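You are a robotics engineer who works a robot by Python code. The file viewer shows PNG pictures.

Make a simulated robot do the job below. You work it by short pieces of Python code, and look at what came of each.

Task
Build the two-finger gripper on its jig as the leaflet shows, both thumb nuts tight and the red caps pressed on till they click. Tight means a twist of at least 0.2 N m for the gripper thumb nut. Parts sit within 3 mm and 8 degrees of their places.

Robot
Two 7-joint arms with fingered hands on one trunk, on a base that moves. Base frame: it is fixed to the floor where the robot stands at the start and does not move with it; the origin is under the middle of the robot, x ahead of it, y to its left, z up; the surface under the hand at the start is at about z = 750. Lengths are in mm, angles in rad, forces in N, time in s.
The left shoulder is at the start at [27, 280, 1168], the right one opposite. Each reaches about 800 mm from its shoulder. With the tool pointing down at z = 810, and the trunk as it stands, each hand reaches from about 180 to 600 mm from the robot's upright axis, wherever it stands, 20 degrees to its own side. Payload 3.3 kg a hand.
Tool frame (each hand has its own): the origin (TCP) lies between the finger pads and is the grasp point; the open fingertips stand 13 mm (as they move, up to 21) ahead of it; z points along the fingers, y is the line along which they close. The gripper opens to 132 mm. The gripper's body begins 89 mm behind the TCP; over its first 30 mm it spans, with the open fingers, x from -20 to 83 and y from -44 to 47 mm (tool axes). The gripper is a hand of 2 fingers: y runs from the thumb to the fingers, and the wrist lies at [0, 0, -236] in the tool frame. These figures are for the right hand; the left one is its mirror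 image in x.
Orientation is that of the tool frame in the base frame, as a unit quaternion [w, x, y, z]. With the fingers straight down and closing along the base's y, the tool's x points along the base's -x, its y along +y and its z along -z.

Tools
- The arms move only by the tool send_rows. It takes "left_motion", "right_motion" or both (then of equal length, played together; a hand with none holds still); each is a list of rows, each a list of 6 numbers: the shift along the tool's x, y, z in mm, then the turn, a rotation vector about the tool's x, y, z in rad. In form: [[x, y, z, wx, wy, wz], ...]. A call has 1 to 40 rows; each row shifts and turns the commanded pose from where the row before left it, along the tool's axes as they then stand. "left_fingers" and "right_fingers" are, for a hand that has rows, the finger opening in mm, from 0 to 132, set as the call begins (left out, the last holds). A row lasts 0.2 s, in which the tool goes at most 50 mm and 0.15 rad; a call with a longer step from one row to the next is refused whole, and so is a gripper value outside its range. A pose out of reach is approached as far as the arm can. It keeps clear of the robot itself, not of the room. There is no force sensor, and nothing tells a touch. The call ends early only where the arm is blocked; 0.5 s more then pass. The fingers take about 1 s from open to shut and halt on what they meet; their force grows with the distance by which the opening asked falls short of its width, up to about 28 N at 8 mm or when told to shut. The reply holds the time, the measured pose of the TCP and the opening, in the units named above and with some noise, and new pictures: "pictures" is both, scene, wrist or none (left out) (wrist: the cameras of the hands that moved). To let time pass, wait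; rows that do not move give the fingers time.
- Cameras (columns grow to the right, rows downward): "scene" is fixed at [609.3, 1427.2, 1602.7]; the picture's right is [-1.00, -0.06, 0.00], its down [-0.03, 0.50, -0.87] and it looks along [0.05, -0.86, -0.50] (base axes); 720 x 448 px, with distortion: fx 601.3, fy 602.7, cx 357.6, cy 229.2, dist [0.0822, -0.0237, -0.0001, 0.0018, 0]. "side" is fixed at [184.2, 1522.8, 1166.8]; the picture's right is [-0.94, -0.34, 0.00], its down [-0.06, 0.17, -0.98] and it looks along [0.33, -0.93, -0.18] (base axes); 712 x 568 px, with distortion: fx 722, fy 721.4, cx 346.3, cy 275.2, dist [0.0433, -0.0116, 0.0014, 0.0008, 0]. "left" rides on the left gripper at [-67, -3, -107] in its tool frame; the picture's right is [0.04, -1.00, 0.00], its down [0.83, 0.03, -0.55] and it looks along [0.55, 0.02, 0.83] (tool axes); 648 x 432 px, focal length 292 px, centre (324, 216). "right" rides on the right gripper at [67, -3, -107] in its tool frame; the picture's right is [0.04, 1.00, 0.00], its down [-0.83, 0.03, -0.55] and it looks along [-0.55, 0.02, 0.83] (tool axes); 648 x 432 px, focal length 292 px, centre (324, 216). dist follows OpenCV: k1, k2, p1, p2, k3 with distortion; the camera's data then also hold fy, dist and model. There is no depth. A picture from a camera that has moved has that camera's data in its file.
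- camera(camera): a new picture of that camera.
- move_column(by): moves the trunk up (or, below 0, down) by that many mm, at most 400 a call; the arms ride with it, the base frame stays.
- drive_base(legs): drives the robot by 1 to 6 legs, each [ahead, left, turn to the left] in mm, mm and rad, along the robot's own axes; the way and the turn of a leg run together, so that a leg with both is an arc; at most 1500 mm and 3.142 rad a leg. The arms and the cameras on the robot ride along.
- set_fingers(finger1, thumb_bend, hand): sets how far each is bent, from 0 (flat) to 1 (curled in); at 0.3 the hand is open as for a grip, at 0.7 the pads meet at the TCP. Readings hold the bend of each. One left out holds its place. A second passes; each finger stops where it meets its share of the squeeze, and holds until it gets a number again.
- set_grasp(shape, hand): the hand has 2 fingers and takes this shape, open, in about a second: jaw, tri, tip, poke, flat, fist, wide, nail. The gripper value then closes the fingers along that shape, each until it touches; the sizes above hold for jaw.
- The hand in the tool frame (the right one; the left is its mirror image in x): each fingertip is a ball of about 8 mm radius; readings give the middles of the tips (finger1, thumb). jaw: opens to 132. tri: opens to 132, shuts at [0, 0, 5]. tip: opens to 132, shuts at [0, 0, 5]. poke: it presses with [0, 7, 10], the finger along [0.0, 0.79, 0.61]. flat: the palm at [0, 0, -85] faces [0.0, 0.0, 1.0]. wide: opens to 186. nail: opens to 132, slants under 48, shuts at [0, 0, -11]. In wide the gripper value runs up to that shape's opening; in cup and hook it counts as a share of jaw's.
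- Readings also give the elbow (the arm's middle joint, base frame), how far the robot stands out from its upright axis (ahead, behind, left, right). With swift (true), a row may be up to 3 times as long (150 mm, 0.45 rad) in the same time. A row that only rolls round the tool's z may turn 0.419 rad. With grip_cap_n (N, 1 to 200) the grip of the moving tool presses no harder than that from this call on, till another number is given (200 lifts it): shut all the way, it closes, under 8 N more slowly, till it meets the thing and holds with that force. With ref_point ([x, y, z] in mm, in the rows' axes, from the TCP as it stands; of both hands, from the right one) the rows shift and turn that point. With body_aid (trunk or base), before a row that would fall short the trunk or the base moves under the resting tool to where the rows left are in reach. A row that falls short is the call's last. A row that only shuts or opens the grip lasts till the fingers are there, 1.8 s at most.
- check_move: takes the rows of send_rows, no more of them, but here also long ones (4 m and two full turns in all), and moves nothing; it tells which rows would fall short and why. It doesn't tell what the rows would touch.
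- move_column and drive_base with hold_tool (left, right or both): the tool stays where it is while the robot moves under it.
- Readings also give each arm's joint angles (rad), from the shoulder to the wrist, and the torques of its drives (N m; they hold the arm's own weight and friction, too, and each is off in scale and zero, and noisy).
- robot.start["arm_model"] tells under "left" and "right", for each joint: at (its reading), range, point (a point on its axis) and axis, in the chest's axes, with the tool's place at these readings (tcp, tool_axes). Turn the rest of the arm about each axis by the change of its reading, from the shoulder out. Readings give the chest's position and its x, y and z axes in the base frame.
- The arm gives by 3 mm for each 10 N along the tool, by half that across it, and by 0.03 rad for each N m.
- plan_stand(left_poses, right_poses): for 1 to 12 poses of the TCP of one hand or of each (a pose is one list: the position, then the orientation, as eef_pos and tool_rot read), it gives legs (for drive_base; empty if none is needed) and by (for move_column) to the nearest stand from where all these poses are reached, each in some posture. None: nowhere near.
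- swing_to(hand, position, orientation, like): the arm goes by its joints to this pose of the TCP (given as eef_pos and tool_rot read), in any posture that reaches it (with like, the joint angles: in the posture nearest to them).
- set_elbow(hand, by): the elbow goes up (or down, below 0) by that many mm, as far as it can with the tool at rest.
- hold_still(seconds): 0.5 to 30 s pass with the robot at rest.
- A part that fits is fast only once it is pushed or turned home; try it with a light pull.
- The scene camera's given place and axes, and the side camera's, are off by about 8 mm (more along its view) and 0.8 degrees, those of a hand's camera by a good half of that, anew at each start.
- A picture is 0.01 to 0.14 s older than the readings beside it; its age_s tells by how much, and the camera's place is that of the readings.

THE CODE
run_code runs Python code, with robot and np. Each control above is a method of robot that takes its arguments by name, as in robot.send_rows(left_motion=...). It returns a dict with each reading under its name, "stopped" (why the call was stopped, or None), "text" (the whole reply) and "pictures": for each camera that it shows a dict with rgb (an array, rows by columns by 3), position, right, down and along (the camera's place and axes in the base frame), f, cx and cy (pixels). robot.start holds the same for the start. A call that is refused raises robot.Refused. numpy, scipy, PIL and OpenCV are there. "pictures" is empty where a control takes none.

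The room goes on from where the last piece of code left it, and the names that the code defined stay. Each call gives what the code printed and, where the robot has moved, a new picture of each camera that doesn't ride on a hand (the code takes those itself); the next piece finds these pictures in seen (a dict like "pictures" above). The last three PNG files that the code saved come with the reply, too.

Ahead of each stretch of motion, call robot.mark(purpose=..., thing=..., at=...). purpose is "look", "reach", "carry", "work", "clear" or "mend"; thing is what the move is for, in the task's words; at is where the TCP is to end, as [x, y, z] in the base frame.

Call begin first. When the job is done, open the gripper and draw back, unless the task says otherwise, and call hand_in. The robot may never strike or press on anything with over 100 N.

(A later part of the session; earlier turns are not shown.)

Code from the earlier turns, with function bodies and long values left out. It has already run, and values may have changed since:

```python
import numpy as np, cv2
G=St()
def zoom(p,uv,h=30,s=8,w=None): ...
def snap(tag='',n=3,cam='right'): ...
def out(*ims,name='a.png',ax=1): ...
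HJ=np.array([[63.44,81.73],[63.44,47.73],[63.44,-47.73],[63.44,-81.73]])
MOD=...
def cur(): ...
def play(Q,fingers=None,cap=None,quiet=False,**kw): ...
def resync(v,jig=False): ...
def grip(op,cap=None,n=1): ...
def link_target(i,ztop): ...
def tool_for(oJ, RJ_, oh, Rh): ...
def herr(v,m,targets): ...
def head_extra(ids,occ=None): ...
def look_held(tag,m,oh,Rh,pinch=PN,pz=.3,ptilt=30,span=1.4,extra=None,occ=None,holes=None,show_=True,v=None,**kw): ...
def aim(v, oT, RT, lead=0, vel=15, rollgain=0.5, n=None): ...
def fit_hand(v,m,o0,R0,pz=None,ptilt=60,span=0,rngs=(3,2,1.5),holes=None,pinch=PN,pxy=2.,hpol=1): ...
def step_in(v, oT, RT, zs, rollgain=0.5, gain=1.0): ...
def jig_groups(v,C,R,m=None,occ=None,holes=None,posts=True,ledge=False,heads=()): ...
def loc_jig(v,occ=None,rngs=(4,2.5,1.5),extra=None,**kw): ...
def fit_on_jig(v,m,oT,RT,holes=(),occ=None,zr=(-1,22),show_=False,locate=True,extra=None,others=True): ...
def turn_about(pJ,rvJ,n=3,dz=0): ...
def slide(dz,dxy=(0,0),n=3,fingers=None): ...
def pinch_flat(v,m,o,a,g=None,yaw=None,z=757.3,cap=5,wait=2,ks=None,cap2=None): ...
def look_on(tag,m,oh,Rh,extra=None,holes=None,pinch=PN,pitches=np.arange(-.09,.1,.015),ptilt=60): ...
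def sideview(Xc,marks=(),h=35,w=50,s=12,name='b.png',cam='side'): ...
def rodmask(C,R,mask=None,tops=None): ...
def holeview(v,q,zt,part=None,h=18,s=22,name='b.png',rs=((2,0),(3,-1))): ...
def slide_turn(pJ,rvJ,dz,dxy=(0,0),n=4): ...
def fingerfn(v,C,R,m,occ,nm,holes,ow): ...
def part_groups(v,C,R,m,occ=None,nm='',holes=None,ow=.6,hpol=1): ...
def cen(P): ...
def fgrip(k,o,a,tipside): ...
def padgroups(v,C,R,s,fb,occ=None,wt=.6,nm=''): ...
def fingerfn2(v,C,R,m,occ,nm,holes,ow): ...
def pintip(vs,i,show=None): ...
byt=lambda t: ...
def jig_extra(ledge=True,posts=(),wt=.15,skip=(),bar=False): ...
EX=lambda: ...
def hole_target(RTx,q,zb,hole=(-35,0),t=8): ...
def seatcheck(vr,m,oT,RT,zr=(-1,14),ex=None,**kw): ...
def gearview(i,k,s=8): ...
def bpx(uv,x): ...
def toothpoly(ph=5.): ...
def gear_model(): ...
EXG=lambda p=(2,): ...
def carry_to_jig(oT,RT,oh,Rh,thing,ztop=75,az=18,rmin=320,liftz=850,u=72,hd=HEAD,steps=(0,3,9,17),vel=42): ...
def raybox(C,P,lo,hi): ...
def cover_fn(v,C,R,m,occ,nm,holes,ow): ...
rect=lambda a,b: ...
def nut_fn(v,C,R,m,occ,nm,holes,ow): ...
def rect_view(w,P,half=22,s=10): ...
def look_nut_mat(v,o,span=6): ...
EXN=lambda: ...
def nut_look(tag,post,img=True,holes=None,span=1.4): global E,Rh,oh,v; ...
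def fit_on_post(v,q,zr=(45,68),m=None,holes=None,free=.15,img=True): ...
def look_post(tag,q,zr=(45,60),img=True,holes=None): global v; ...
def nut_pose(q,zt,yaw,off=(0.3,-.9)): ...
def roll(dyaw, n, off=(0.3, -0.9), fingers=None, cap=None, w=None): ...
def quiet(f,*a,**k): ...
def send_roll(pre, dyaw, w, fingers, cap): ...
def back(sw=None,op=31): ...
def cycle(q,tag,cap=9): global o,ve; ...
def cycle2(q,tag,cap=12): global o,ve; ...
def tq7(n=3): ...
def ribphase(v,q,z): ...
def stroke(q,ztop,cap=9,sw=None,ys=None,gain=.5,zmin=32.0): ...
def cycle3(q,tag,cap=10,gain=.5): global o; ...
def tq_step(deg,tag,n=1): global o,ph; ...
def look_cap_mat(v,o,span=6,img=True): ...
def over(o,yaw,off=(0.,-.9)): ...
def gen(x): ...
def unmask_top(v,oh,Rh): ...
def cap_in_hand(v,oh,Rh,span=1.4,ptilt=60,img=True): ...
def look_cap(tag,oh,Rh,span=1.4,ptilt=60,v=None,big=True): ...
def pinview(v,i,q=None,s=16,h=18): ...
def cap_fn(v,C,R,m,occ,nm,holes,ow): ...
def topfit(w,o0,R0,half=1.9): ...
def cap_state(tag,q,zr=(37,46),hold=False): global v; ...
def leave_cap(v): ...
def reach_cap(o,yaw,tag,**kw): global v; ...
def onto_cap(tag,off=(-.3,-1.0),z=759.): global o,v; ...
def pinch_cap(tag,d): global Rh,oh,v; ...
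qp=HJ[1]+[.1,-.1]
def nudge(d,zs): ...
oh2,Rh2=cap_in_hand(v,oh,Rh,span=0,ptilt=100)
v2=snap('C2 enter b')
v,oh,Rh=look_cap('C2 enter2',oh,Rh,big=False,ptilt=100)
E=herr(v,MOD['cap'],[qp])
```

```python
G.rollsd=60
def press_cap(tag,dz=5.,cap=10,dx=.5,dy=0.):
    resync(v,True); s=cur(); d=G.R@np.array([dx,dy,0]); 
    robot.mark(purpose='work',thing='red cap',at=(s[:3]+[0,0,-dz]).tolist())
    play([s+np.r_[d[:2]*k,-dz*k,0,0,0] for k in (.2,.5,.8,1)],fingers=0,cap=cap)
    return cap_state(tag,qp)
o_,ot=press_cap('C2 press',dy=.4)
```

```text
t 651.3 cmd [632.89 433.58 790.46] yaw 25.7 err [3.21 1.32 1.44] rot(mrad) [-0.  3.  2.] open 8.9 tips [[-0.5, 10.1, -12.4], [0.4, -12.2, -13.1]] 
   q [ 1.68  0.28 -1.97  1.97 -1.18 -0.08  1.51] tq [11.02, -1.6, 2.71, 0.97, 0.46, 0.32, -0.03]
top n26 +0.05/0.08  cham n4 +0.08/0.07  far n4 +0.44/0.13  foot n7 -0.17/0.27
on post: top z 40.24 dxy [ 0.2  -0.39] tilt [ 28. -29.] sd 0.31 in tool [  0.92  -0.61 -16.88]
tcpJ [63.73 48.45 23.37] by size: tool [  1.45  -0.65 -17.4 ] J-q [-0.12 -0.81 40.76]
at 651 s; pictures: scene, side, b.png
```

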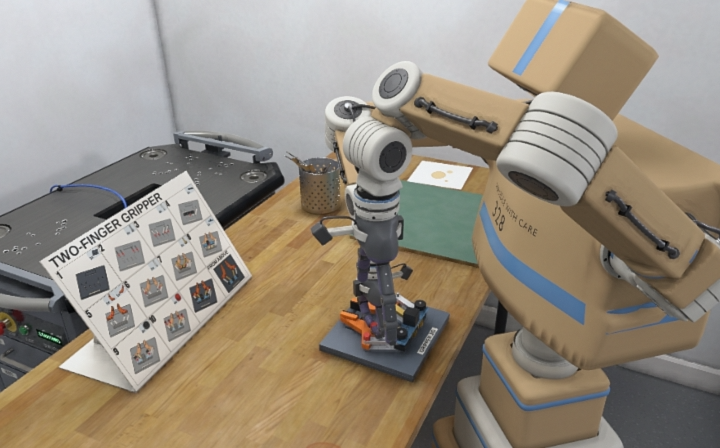

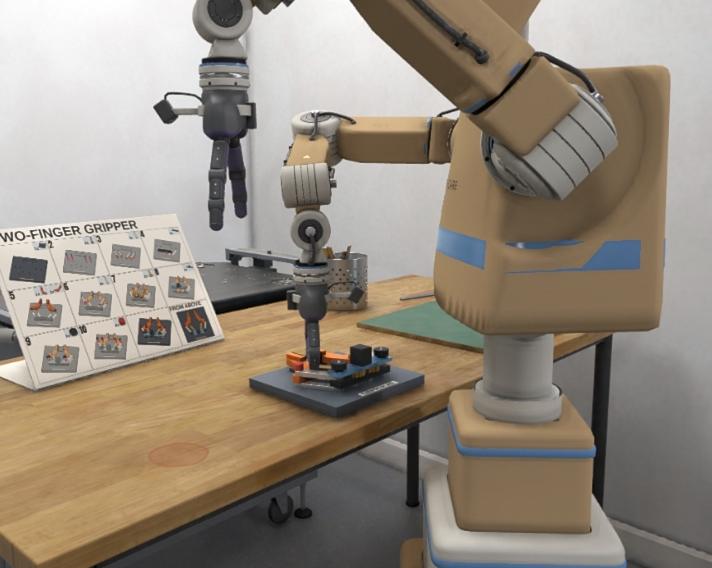

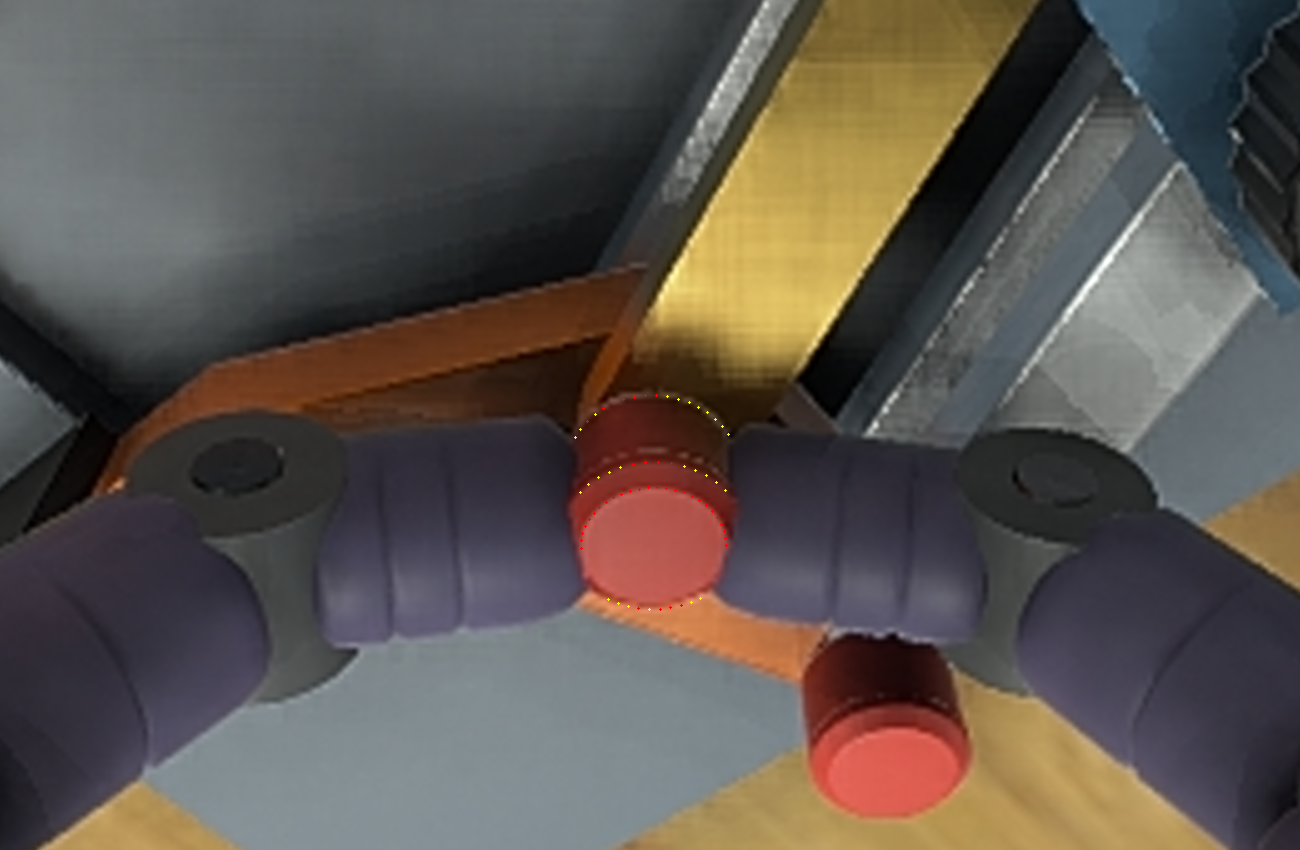

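```python
s=cur(); play([s+[0,0,-1,0,0,0],s+[0,0,-2,0,0,0]])
o_,ot=cap_state('C2 press2',qp)
fit_on_post(v,HJ[0]+[-.15,.2],(38,43),m=MOD['cap'],free=.25,img=False)
```

```text
t 651.9 cmd [632.89 433.58 788.46] yaw 25.7 err [3.11 1.42 3.04] rot(mrad) [-0.  3.  2.] open 9.4 tips [[-0.5, 10.0, -13.2], [-0.6, -12.1, -14.6]] 
   q [ 1.68  0.28 -1.97  1.97 -1.18 -0.08  1.51] tq [9.76, -1.64, 2.08, 0.71, 0.57, 0.14, -0.05]
top n26 +0.06/0.11  cham n5 -0.02/0.06  foot n7 -0.23/0.16
on post: top z 40.15 dxy [ 0.32 -0.35] tilt [ 25. -29.] sd 0.33 in tool [  0.82  -0.77 -17.23]
tcpJ [63.66 48.51 22.92] by size: tool [  1.47  -0.8  -17.93] J-q [-0.08 -0.86 40.84]
top n26 +0.03/0.09  cham n12 -0.10/0.16  far n10 +0.16/0.15
on post: top z 40.30 dxy [ 0.14 -0.1 ] tilt [15.  5.] sd 0.23 in tool [-25.05  22.13 -17.16]
at 652 s; pictures: scene, side, b.png
```

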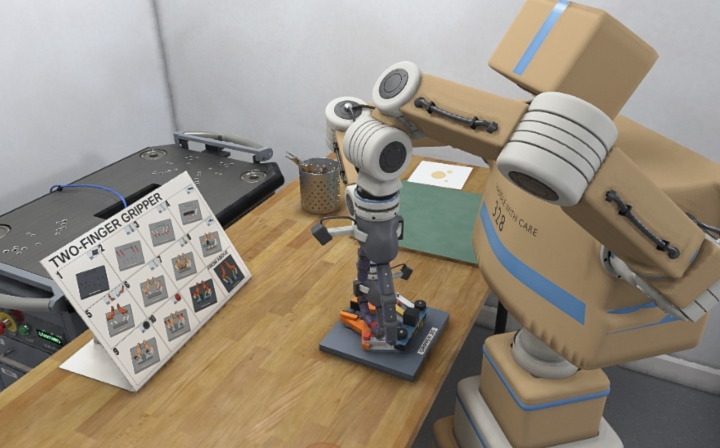

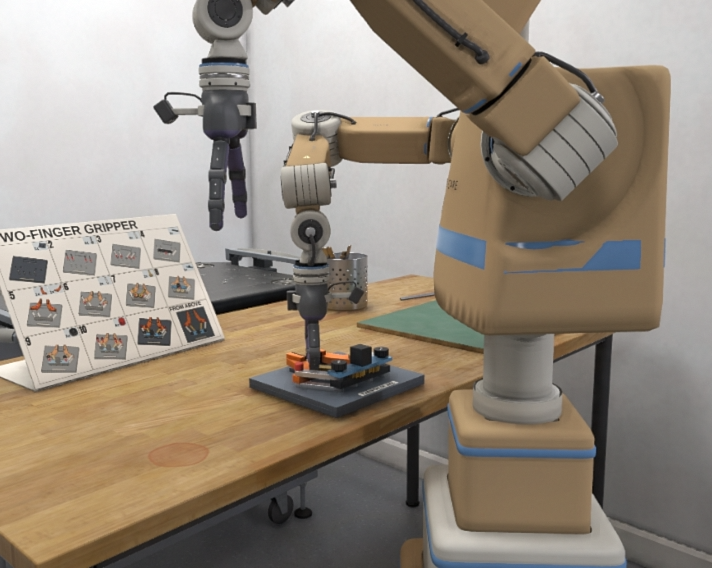

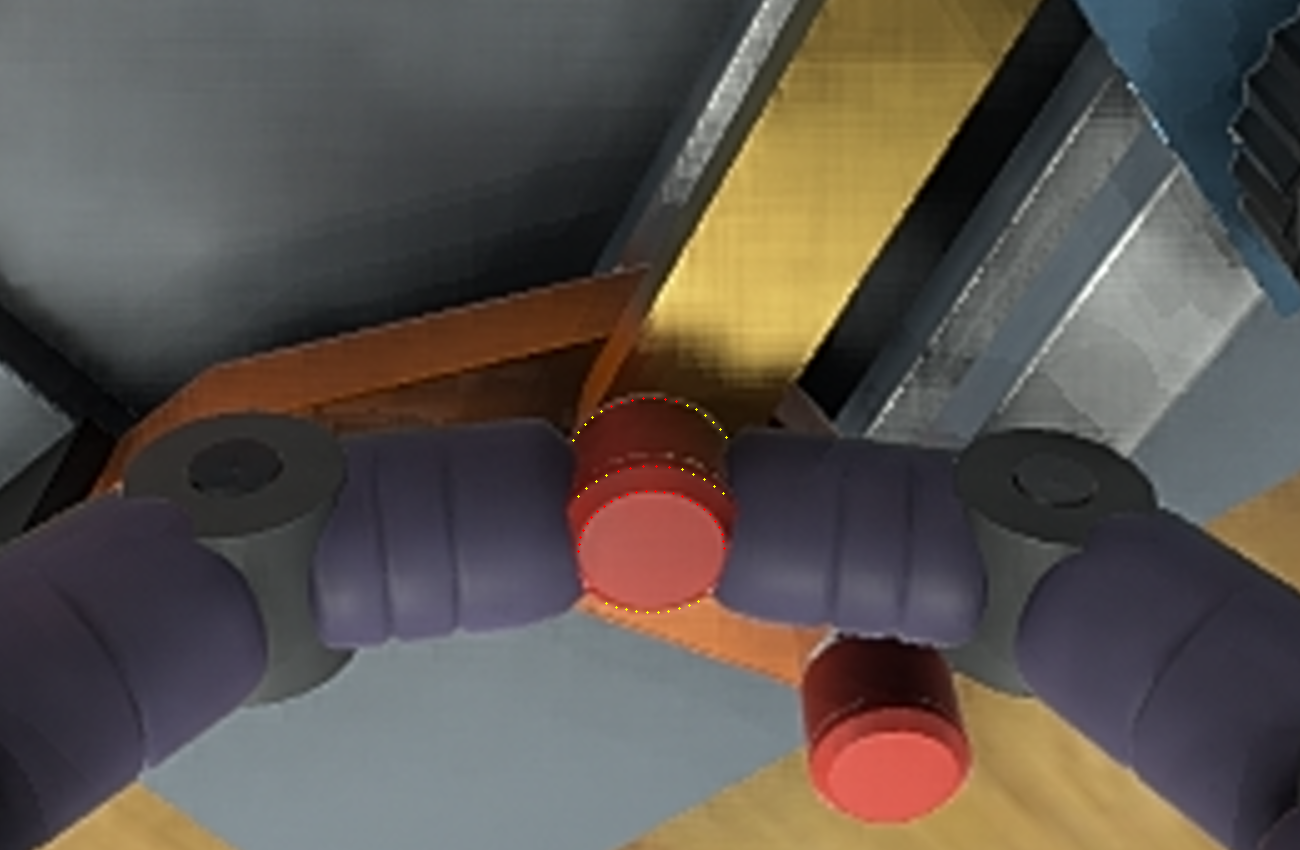

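```python
s=cur(); robot.mark(purpose='work',thing='red cap',at=(s[:3]+[0,0,8.5]).tolist())
play([s+[0,0,k,0,0,0] for k in (2.5,5.,7.,8.5)],fingers=0,cap=3)
o_,ot=cap_state('C2 pull',qp)
```

```text
t 653.1 cmd [632.89 433.58 796.96] yaw 25.7 err [ 1.91  1.72 -3.16] rot(mrad) [-1.  5.  3.] open 7.2 tips [[0.1, 9.9, -11.4], [0.2, -14.5, -12.1]] 
   q [ 1.68  0.28 -1.96  1.98 -1.18 -0.07  1.52] tq [16.35, -0.32, 4.06, 1.02, -0.21, 0.09, -0.02]
top n26 +0.05/0.06  cham n7 +0.07/0.08  far n6 +0.45/0.42  foot n11 -0.08/0.19
on post: top z 40.46 dxy [ 0.36 -0.51] tilt [ 29. -29.] sd 0.32 in tool [  0.61  -1.1  -14.53]
tcpJ [63.32 48.39 25.94] by size: tool [  1.25  -1.12 -15.24] J-q [-0.03 -1.01 41.17]
at 653 s; pictures: scene, side, b.png
```

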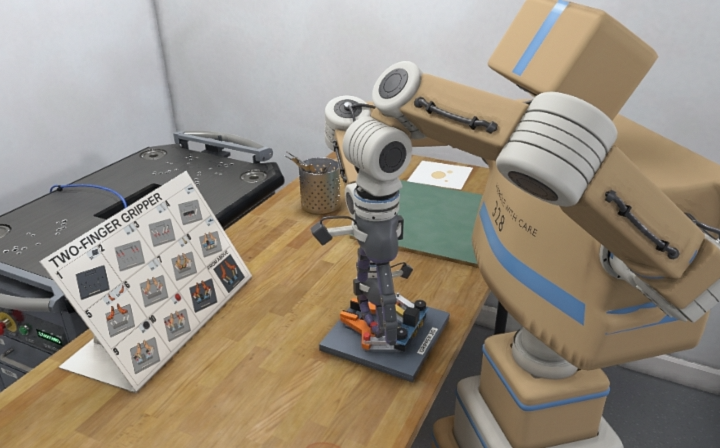

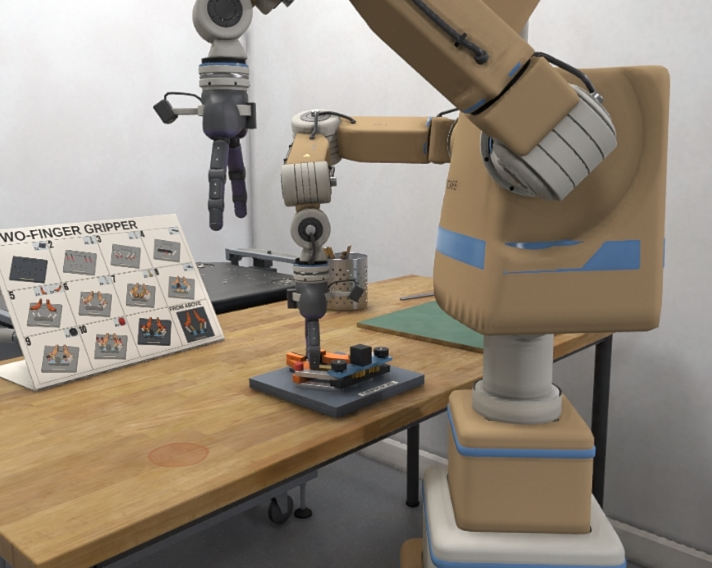

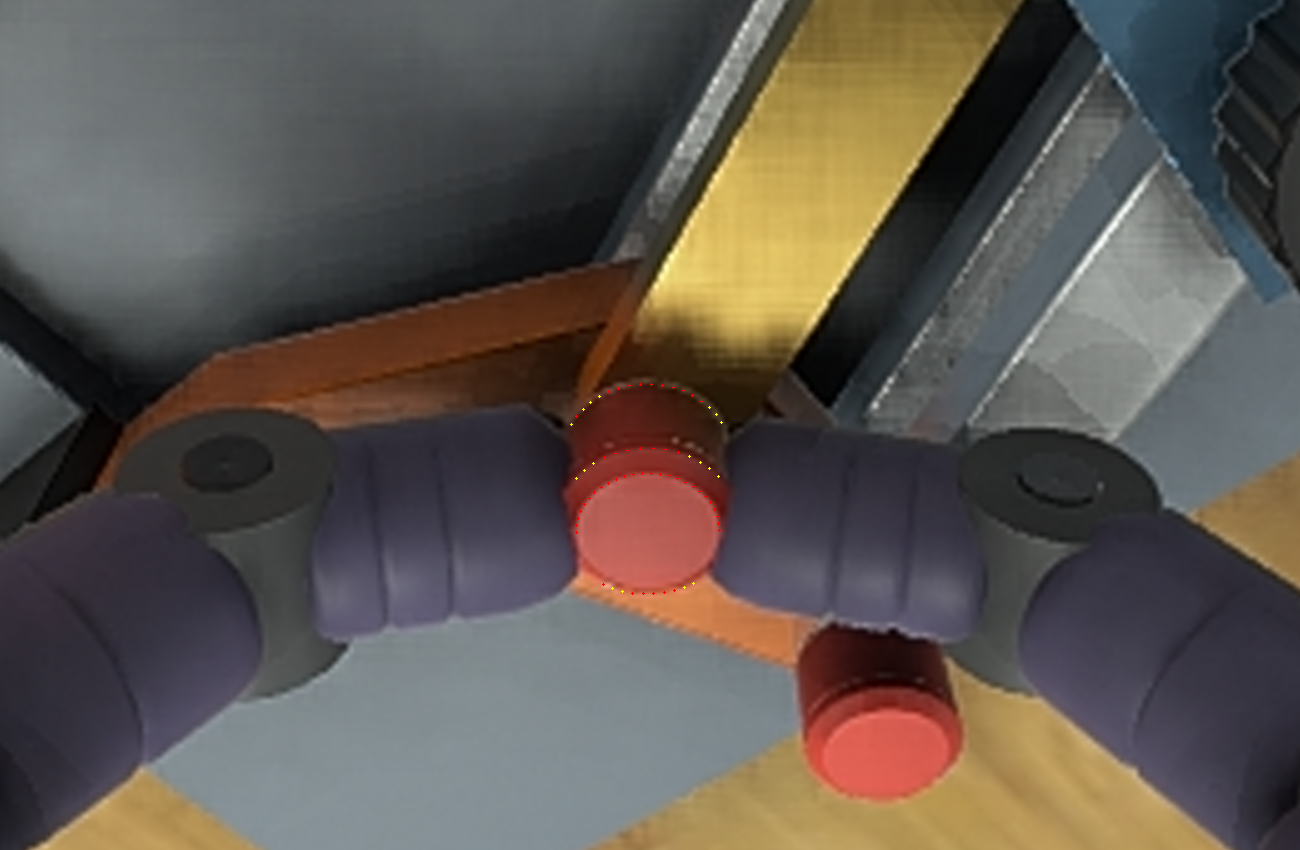

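```python
s=cur(); play([s+[0,0,k,0,0,0] for k in (1.3,2.5)])
o_,ot=cap_state('C2 pull2',qp)
```

```text
t 654.0 cmd [632.89 433.58 799.46] yaw 25.7 err [ 1.01  1.42 -0.26] rot(mrad) [-1.  5.  7.] open 7.9 tips [[0.1, 9.9, -11.4], [0.2, -14.5, -12.1]] 
   q [ 1.69  0.28 -1.96  1.99 -1.19 -0.07  1.52] tq [15.75, -1.21, 4.53, 0.61, -0.16, 0.22, 0.09]
top n26 +0.08/0.11  cham n11 +0.04/0.07  far n6 +0.79/0.04  foot n14 -0.13/0.26
on post: top z 42.86 dxy [ 0.41 -0.61] tilt [ 67. -41.] sd 0.32 in tool [  0.41  -1.04 -13.85]
tcpJ [63.28 48.1  29.03] by size: tool [  1.59  -1.1  -15.15] J-q [-0.3  -1.55 44.17]
at 654 s; pictures: scene, side, b.png
```

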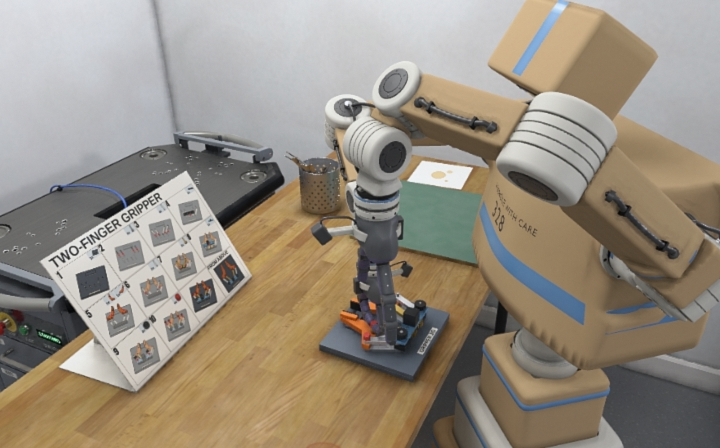

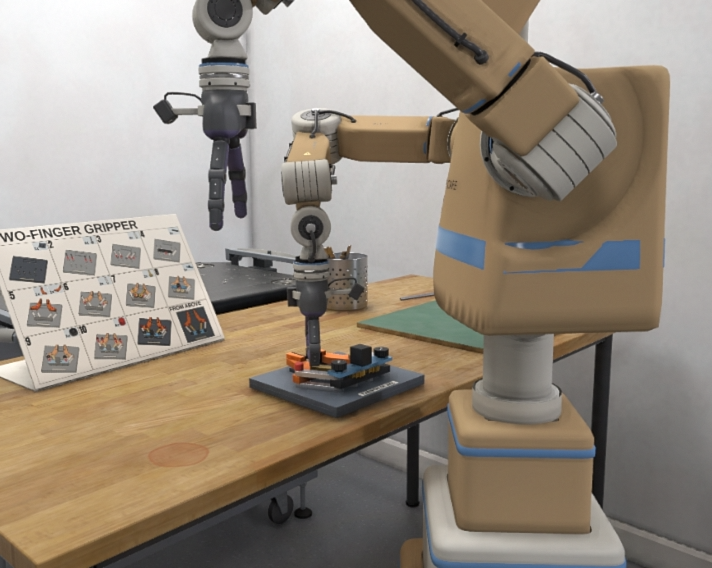

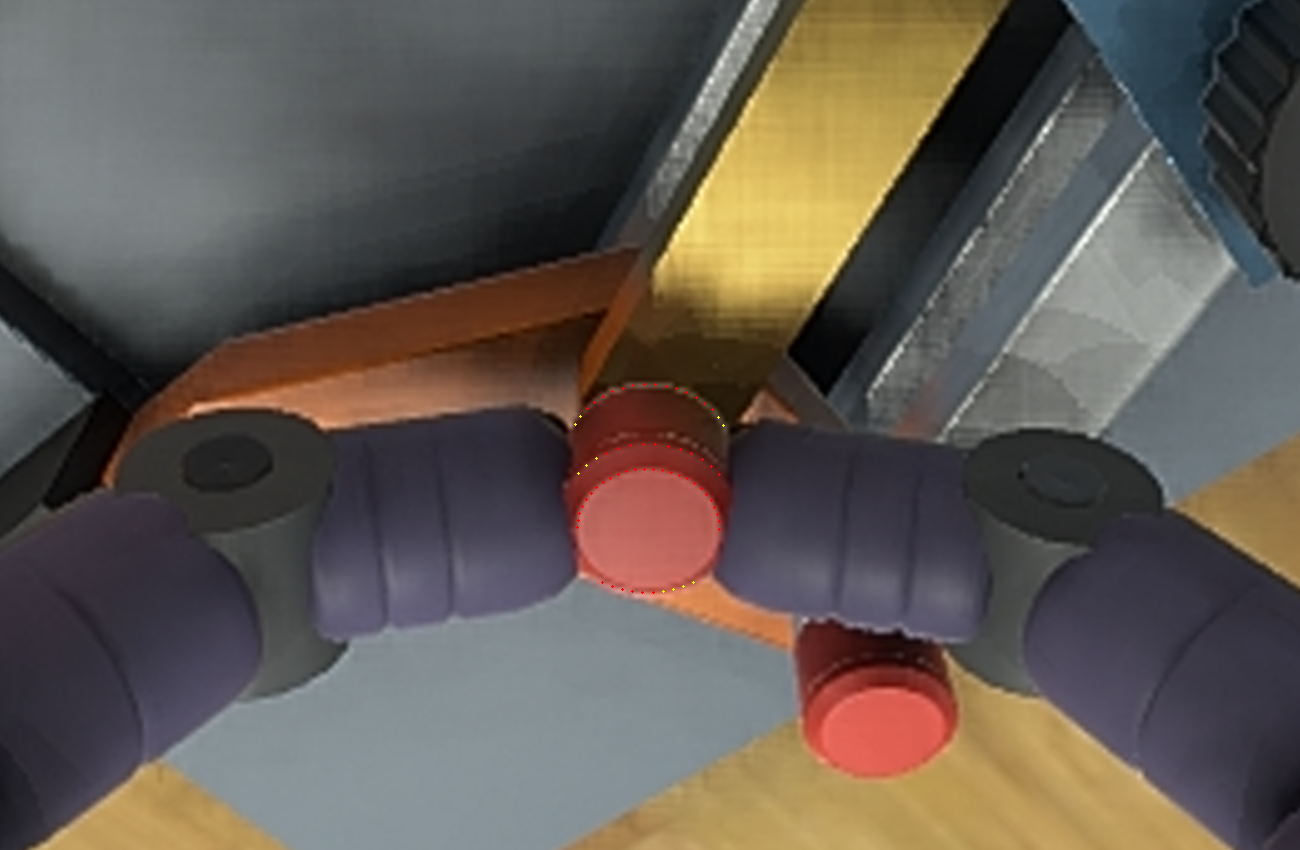

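```python
s=cur(); robot.mark(purpose='mend',thing='red cap',at=(s[:3]+[0,0,9]).tolist())
play([s+[0,0,k,0,0,0] for k in (2.5,6,9)],fingers=0,cap=6)
oh=np.array([1.,-1.1,-14.5]); G.zp=(-14.5,1.); G.rollsd=60
v,oh,Rh=look_cap('C2 clear',oh,Rh,big=False,ptilt=100); E=herr(v,MOD['cap'],[qp]); print('top',v['pJ'][0]-np.r_[qp,0],'by size',topfit(v,oh,Rh,1.5)[0])
```

```text
t 654.9 cmd [632.89 433.58 808.46] yaw 25.7 err [ 1.01  0.52 -1.76] rot(mrad) [3. 8. 5.] open 7.9 tips [[-0.9, 10.9, -12.4], [0.2, -14.5, -12.1]] 
   q [ 1.71  0.28 -1.94  2.   -1.2  -0.05  1.54] tq [17.18, -1.13, 4.51, 0.68, -0.07, 0.02, 0.04]
top n26 +0.02/0.06  cham n7 -0.05/0.16  far n10 +0.01/0.13  foot n12 -0.00/0.28
in hand o [  1.27  -1.21 -15.35] zp -15.40 pitch 53 roll 17 change [ 0.31 -0.11 -0.84] [-0.6  9.4  0.1]
e-x n20 +0.10/0.08  e+x n27 +0.24/0.24  e+y n41 -0.08/0.09  lab n9 +0.37/0.19  ledge n14 -0.01/0.27  pl0 n13 +0.23/0.22  pl2 n14 -0.12/0.13  pl5 n20 +0.54/0.06  pl6 n67 +0.11/0.98  pl7 n21 +0.46/0.29  pl9 n46 +0.43/1.25  pl10 n30 +0.85/0.31  pl11 n22 +0.20/0.50
jig fit d [-2.09 -0.83 -0.04  0.48 -7.02 -3.2 ] sd [0.15 0.12 0.06 0.67 0.69 0.51] 
  tcpJ [62.98 48.29 37.37] tool-cmd [-0.2   0.36 -1.09] [0.1 0.1 0.9]
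hole bottoms - pins: [[0.13, -0.78, 40.93]] tilt mrad [51. -4.]
top [-0.3  -1.19 52.71] by size [  1.88  -1.22 -16.21]
at 655 s; pictures: scene, side, b.png
```

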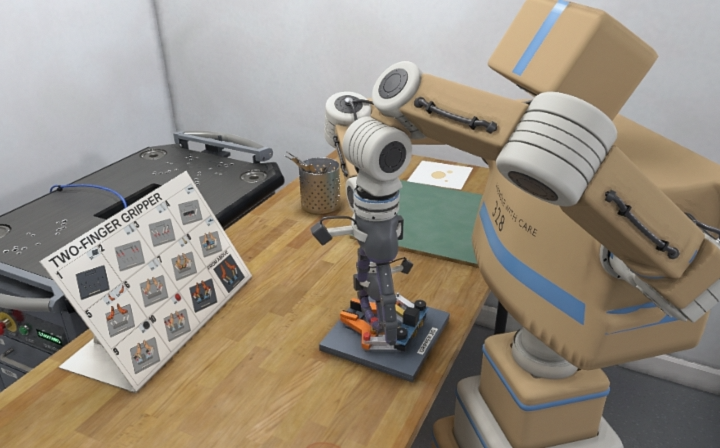

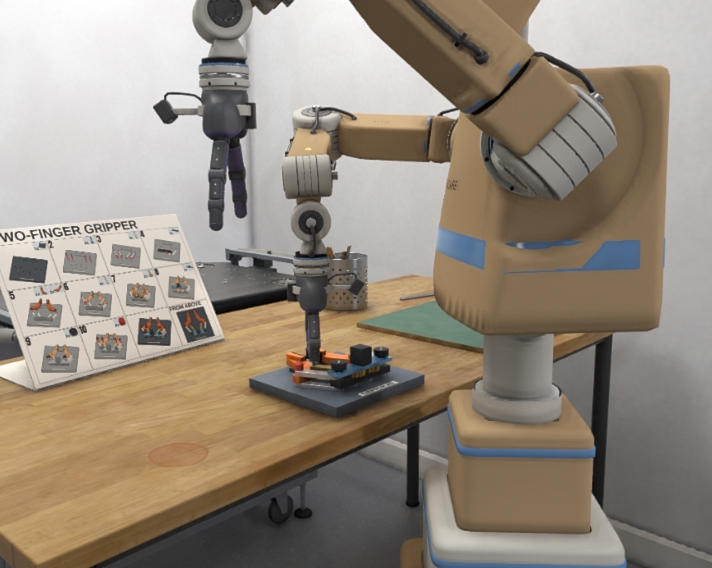

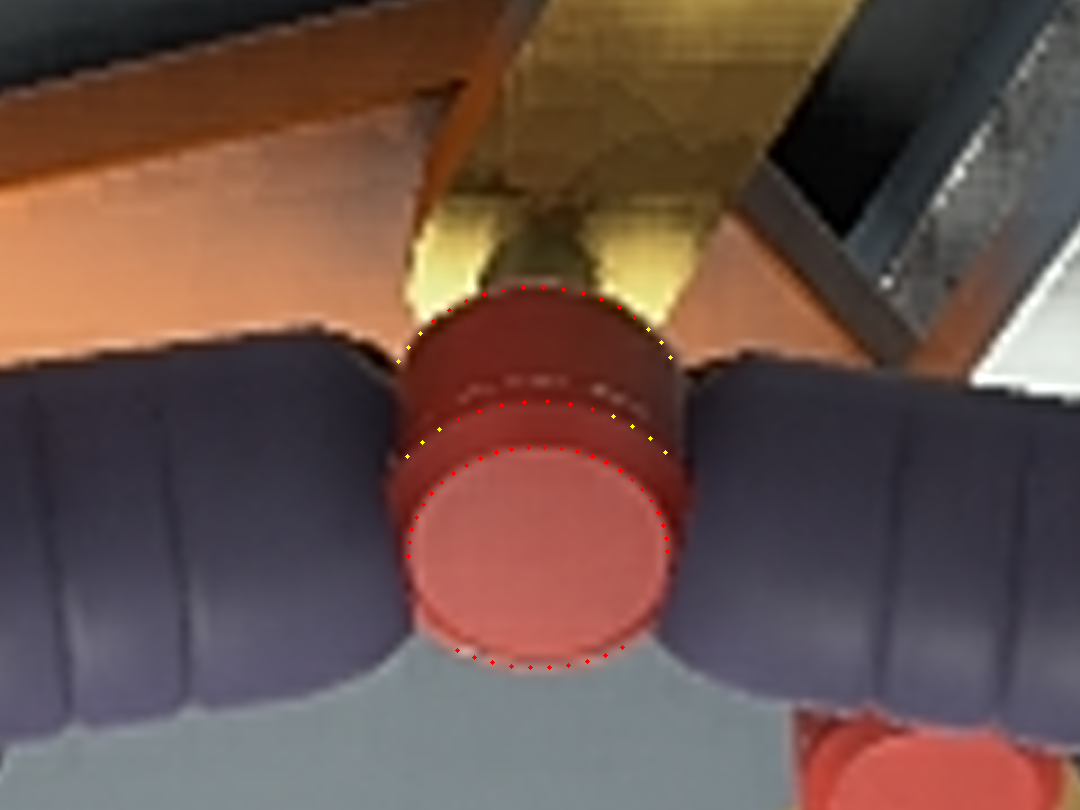

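```python
robot.mark(purpose='mend',thing='red cap',at=(G.p+[0,0,-11]).tolist())
nudge([.35,.35],[-1.5,-4,-6.5,-9,-10.8])
G.zp=(oh[2],1.); v,oh,Rh=look_cap('C2 again',oh,Rh,big=False,ptilt=100); E=herr(v,MOD['cap'],[qp]); print('top',v['pJ'][0]-np.r_[qp,0],'by size',topfit(v,oh,Rh,1.5)[0])
```

```text
t 656.4 cmd [633.15 434.12 796.57] yaw 25.8 err [ 1.85  1.28 -1.17] rot(mrad) [1. 7. 4.] open 6.3 tips [[0.1, 9.8, -10.7], [-0.2, -12.6, -12.4]] 
   q [ 1.68  0.28 -1.96  1.98 -1.19 -0.07  1.52] tq [16.57, -0.44, 4.21, 1.01, 0.01, 0.02, 0.05]
top n26 +0.02/0.12  cham n5 -0.02/0.13  far n2 -0.01/0.21  foot n10 -0.00/0.31
in hand o [  1.84  -1.26 -15.63] zp -15.76 pitch 87 roll 23 change [ 0.39 -0.08 -0.32] [  6.  -34.2   0.1]
e-x n20 +0.08/0.10  e+x n24 +0.24/0.33  e+y n38 -0.10/0.06  lab n8 +0.44/0.09  ledge n13 +0.06/0.27  pl0 n12 +0.26/0.24  pl2 n14 -0.15/0.19  pl5 n27 +0.55/0.16  pl6 n68 +0.23/0.83  pl7 n16 +0.62/0.15  pl9 n39 +0.65/0.94  pl10 n28 +0.97/0.24  pl11 n23 +0.21/0.64
jig fit d [-2.04 -1.31  0.16  1.33 -6.21 -3.44] sd [0.13 0.11 0.06 0.64 0.62 0.49] 
  tcpJ [63.33 49.17 26.1 ] tool-cmd [ 0.22  0.49 -0.47] [-0.2 -0.2 -0.3]
hole bottoms - pins: [[0.46, -0.1, 29.96]] tilt mrad [ 85. -10.]
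top [-0.29 -0.78 41.71] by size [  2.34  -1.26 -16.34]
at 656 s; pictures: scene, side, b.png
```

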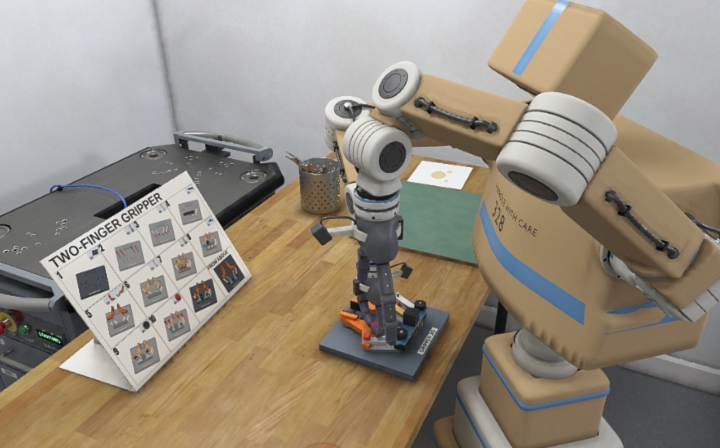

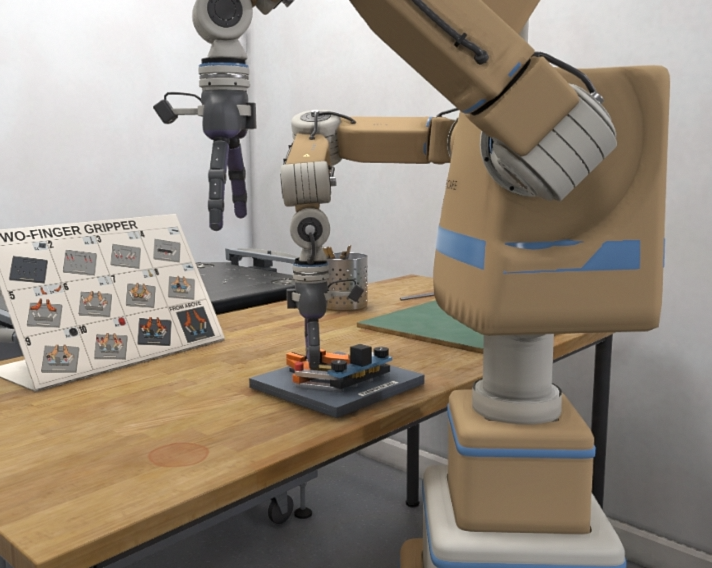

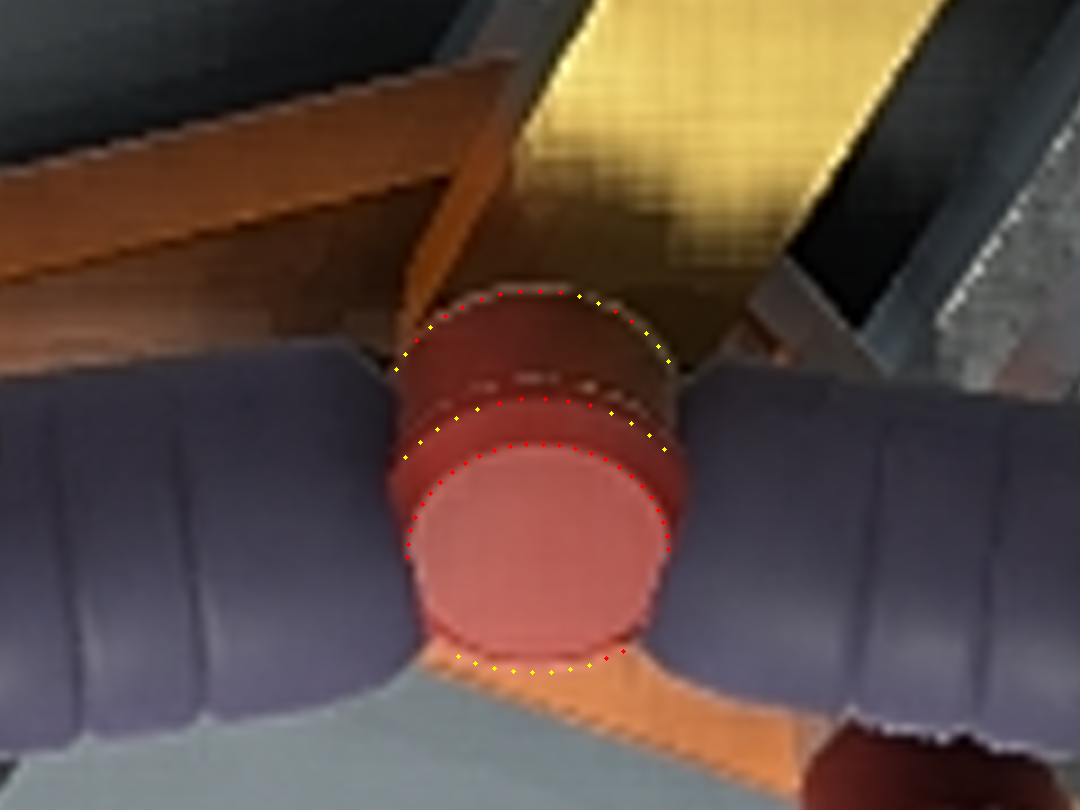

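```python
resync(v,True); s=cur(); d=G.R@np.array([1.,0,0])
robot.mark(purpose='work',thing='red cap',at=(s[:3]+[0,0,8]).tolist())
play([s,s+np.r_[d[:2]*.3,3,0,0,0],s+np.r_[d[:2]*.7,10,0,0,0],s+np.r_[d[:2],15.5,0,0,0]],fingers=22,cap=5)
qp2=qp+[.3,-.3]
o_,ot=cap_state('C2 free',qp2,zr=(38,46))
fit_on_post(v,HJ[0]+[-.15,.2],(38,43),m=MOD['cap'],free=.25,img=False)
```

```text
t 658.5 cmd [632.47 434.17 811.6 ] yaw 25.8 err [1.83 1.83 0.  ] rot(mrad) [4. 4. 4.] open 21.5 tips [[0.4, 18.6, -11.3], [-0.2, -18.8, -12.4]] 
   q [ 1.72  0.29 -1.93  2.01 -1.21 -0.04  1.54] tq [16.83, -1.48, 4.75, 0.19, -0.03, 0.06, -0.07]
top n26 +0.00/0.09  cham n14 -0.13/0.14  far n7 +0.11/0.66  foot n11 -0.10/0.19
on post: top z 41.17 dxy [-0.13  0.2 ] tilt [ 4. -8.] sd 0.37 in tool [ 0.36 -1.87  1.95]
tcpJ [62.55 49.01 43.15] by size: tool [-0.01 -1.85  2.64] J-q [ 0.1   0.5  40.49]
top n4 -0.03/0.08  far n10 +0.11/0.14
on post: top z 40.03 dxy [-0.01 -0.  ] tilt [ 6. -1.] sd 0.35 in tool [-25.4   20.91   3.36]
at 658 s; pictures: scene, side, b.png
```

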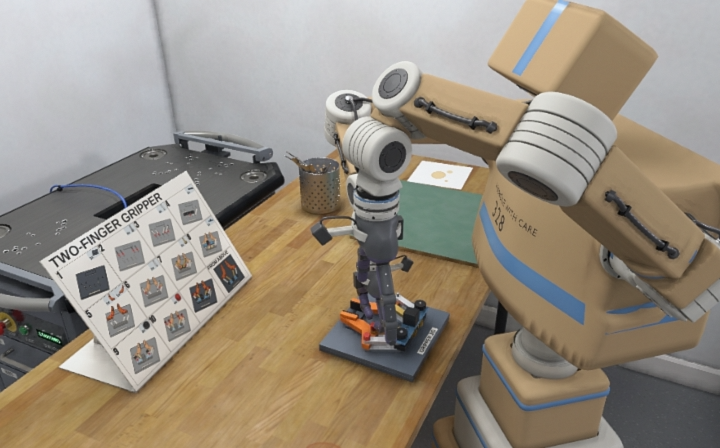

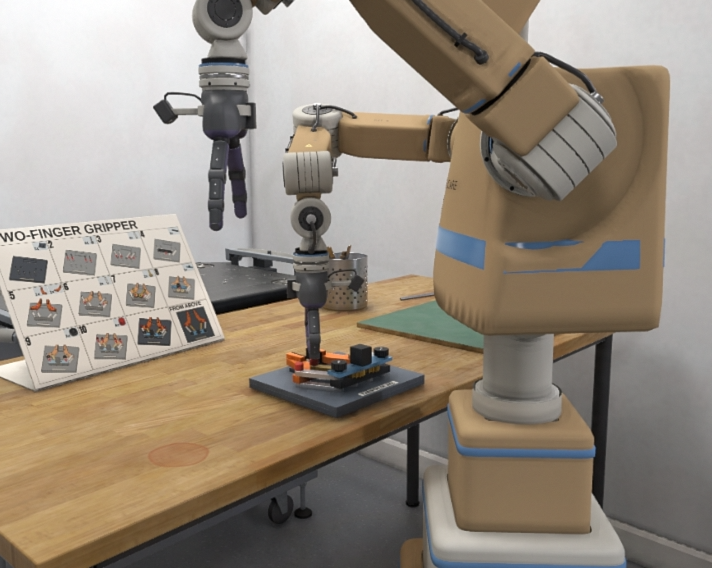

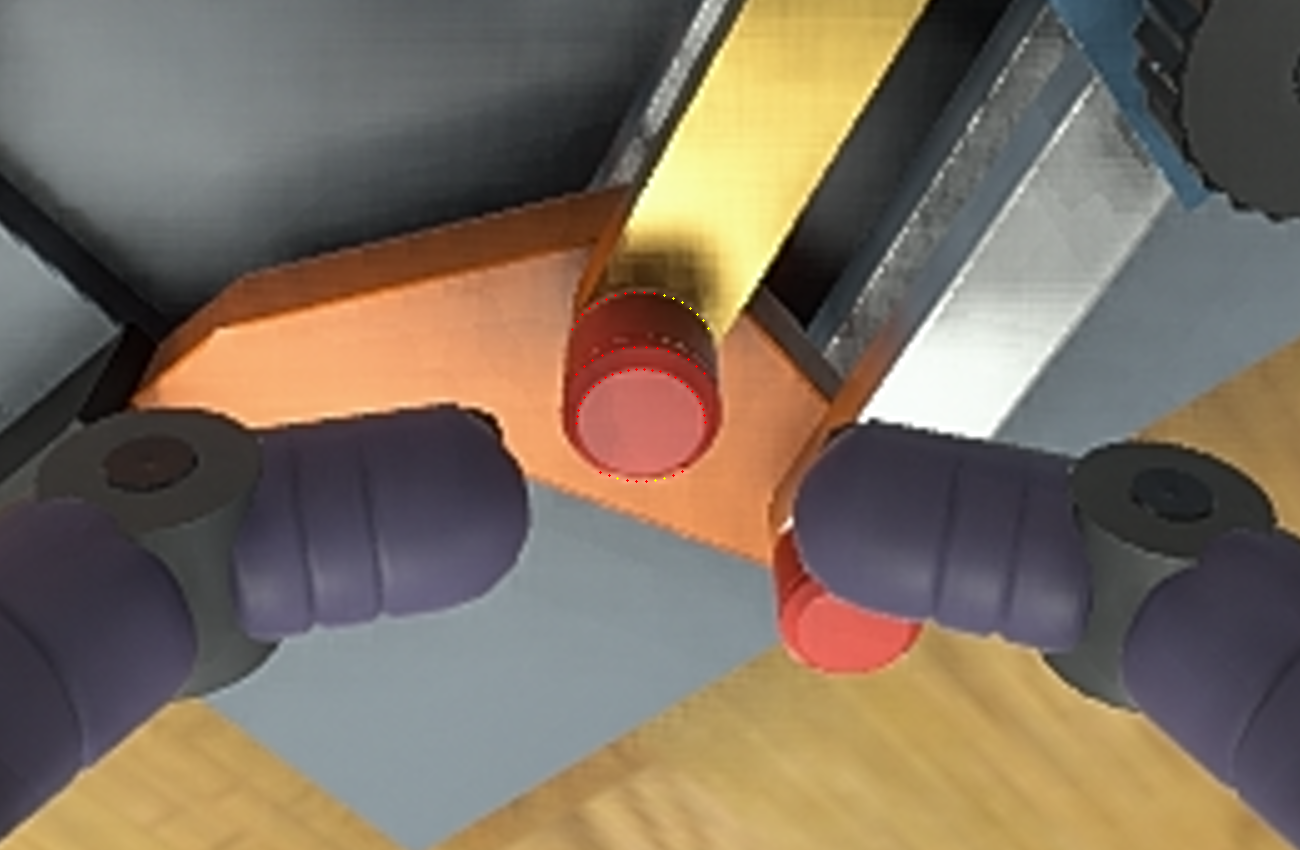

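```python
def top_press(tag,ot,ztop=41.2,over_=10.):
    resync(v,True); s=cur(); d=G.R@np.array([ot[0]-.1,ot[1]+.9,0]); z0=v['tJ'][2]; zc=ztop-2.9
    zs=[0,min(0,zc+2.5-z0),zc-z0,zc-z0-.3*over_,zc-z0-.6*over_,zc-z0-.85*over_,zc-z0-over_]
    robot.mark(purpose='work',thing='red cap',at=(s[:3]+[0,0,zc-z0-1]).tolist())
    play([s+np.r_[d[:2],z,0,0,0] for z in zs],fingers=0,cap=12)
    return cap_state(tag,qp2,zr=(37,44))
o_,ot2=top_press('C2 top',ot)
```

```text
t 660.1 cmd [632.78 433.79 798.3 ] yaw 25.8 err [2.42 0.31 5.9 ] rot(mrad) [3. 4. 4.] open 7.4 tips [[0.0, 8.5, -13.0], [-0.2, -13.3, -12.5]] 
   q [ 1.71  0.28 -1.96  2.   -1.18 -0.06  1.52] tq [9.23, -0.86, 1.59, 0.11, 0.15, -0.19, 0.0]
top n15 -0.03/0.24  cham n7 -0.16/0.25  foot n5 +0.00/0.37
on post: top z 40.43 dxy [-0.54  0.53] tilt [  5. -10.] sd 0.39 in tool [ 0.36  0.56 -5.78]
tcpJ [63.9  47.82 34.65] by size: tool [-5.46  0.68  3.11] J-q [ 3.08  5.1  31.55]
at 660 s; pictures: scene, side, b.png
```

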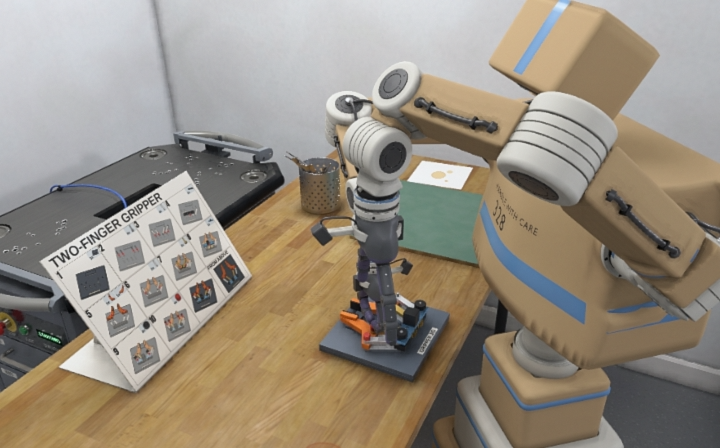

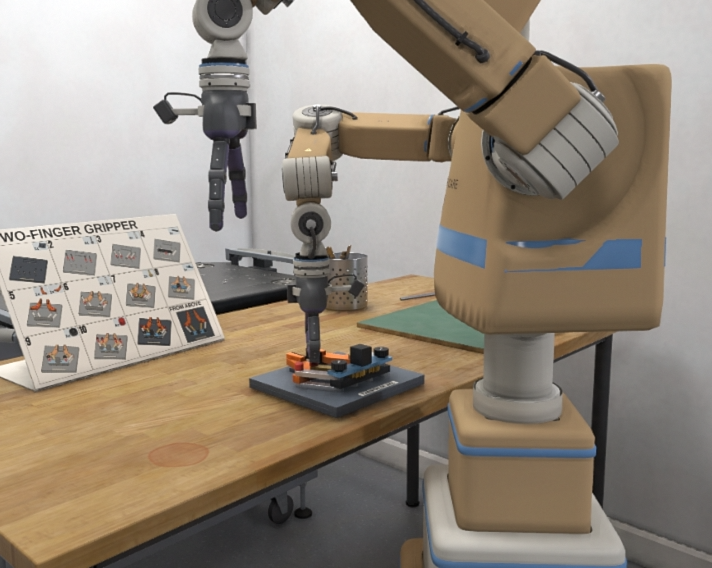

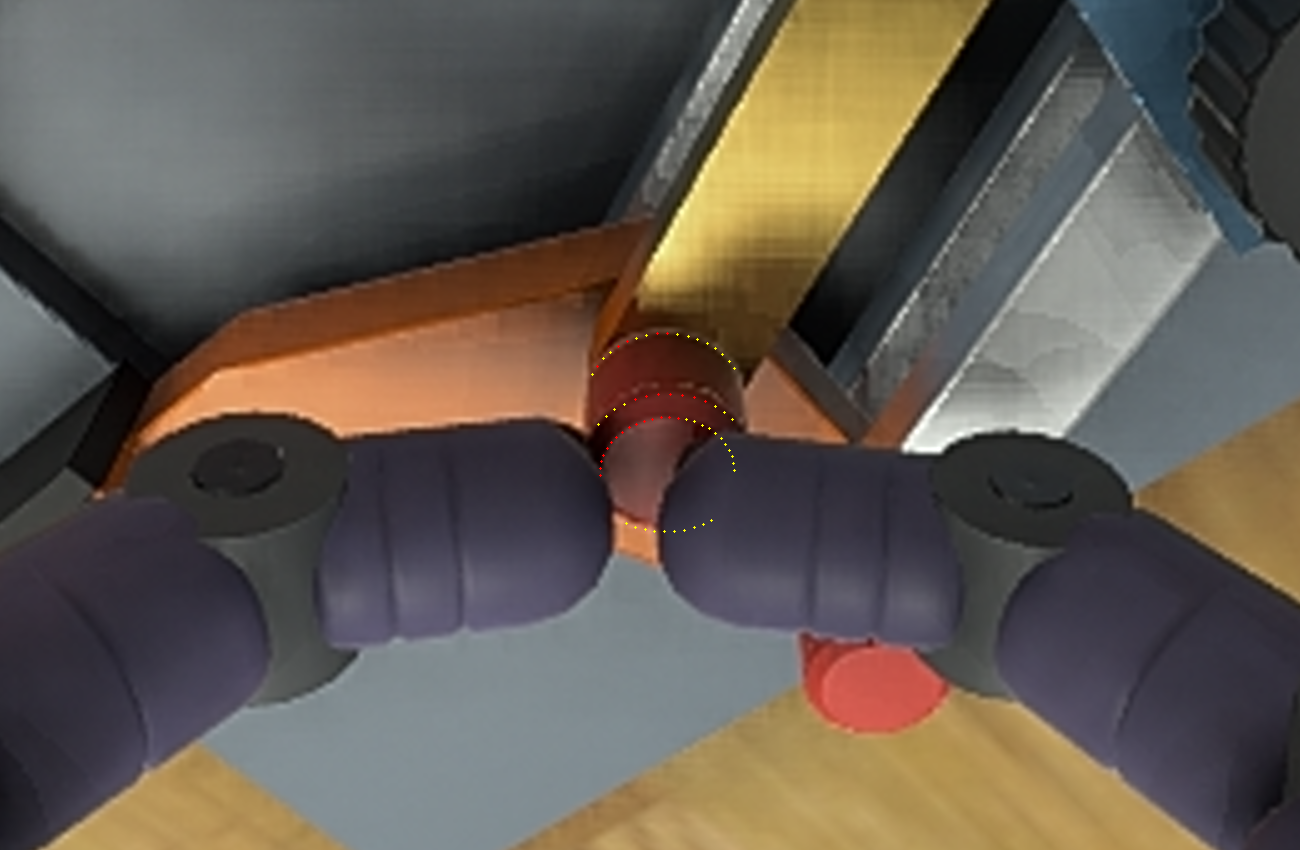

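```python
def to_pull(tag,ot,zc_cmd):
    # zc_cmd: present commanded TCP height in the jig frame
    s=cur(); d=G.R@np.array([ot[0]-.2,(ot[1]+1.)*.8,0]); up=38.5-zc_cmd
    robot.mark(purpose='work',thing='red cap',at=(s[:3]+[0,0,25.3-zc_cmd]).tolist())
    play([s+[0,0,up*.55,0,0,0],s+[0,0,up,0,0,0]],quiet=True)
    play([s+np.r_[d[:2]*k,z-zc_cmd,0,0,0] for k,z in((.5,38.5),(1,34),(1,28),(1,25.3))],fingers=22,cap=8)
    return cap_state(tag,qp2,zr=(37,44))
o_,ot=to_pull('C2 beside',ot2,cur()[2]-770)
fit_on_post(v,HJ[0]+[-.15,.2],(38,43),m=MOD['cap'],free=.25,img=False)
```

```text
t 663.2 cmd [632.09 434.84 795.3 ] yaw 25.8 err [ 1.01 -0.74 -0.8 ] rot(mrad) [0. 6. 2.] open 20.4 tips [[0.4, 18.5, -11.1], [0.0, -19.3, -11.7]] 
   q [ 1.68  0.27 -1.97  1.98 -1.18 -0.08  1.52] tq [15.68, -0.83, 4.24, 0.64, 0.13, -0.12, 0.03]
top n26 +0.03/0.07  cham n14 -0.06/0.11  far n10 -0.10/0.40  foot n3 -0.48/0.20
on post: top z 39.98 dxy [-0.21  0.33] tilt [15. -5.] sd 0.3 in tool [ -1.08  -1.09 -14.81]
tcpJ [61.93 47.64 25.19] by size: tool [ -1.4   -1.07 -14.28] J-q [-0.02  0.59 39.45]
top n26 +0.01/0.10  cham n14 -0.11/0.03  far n10 +0.01/0.27  foot n3 -0.35/0.22
on post: top z 40.21 dxy [ 0.2  -0.01] tilt [21. 11.] sd 0.23 in tool [-26.94  21.38 -14.82]
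at 663 s; pictures: scene, side, b.png
```

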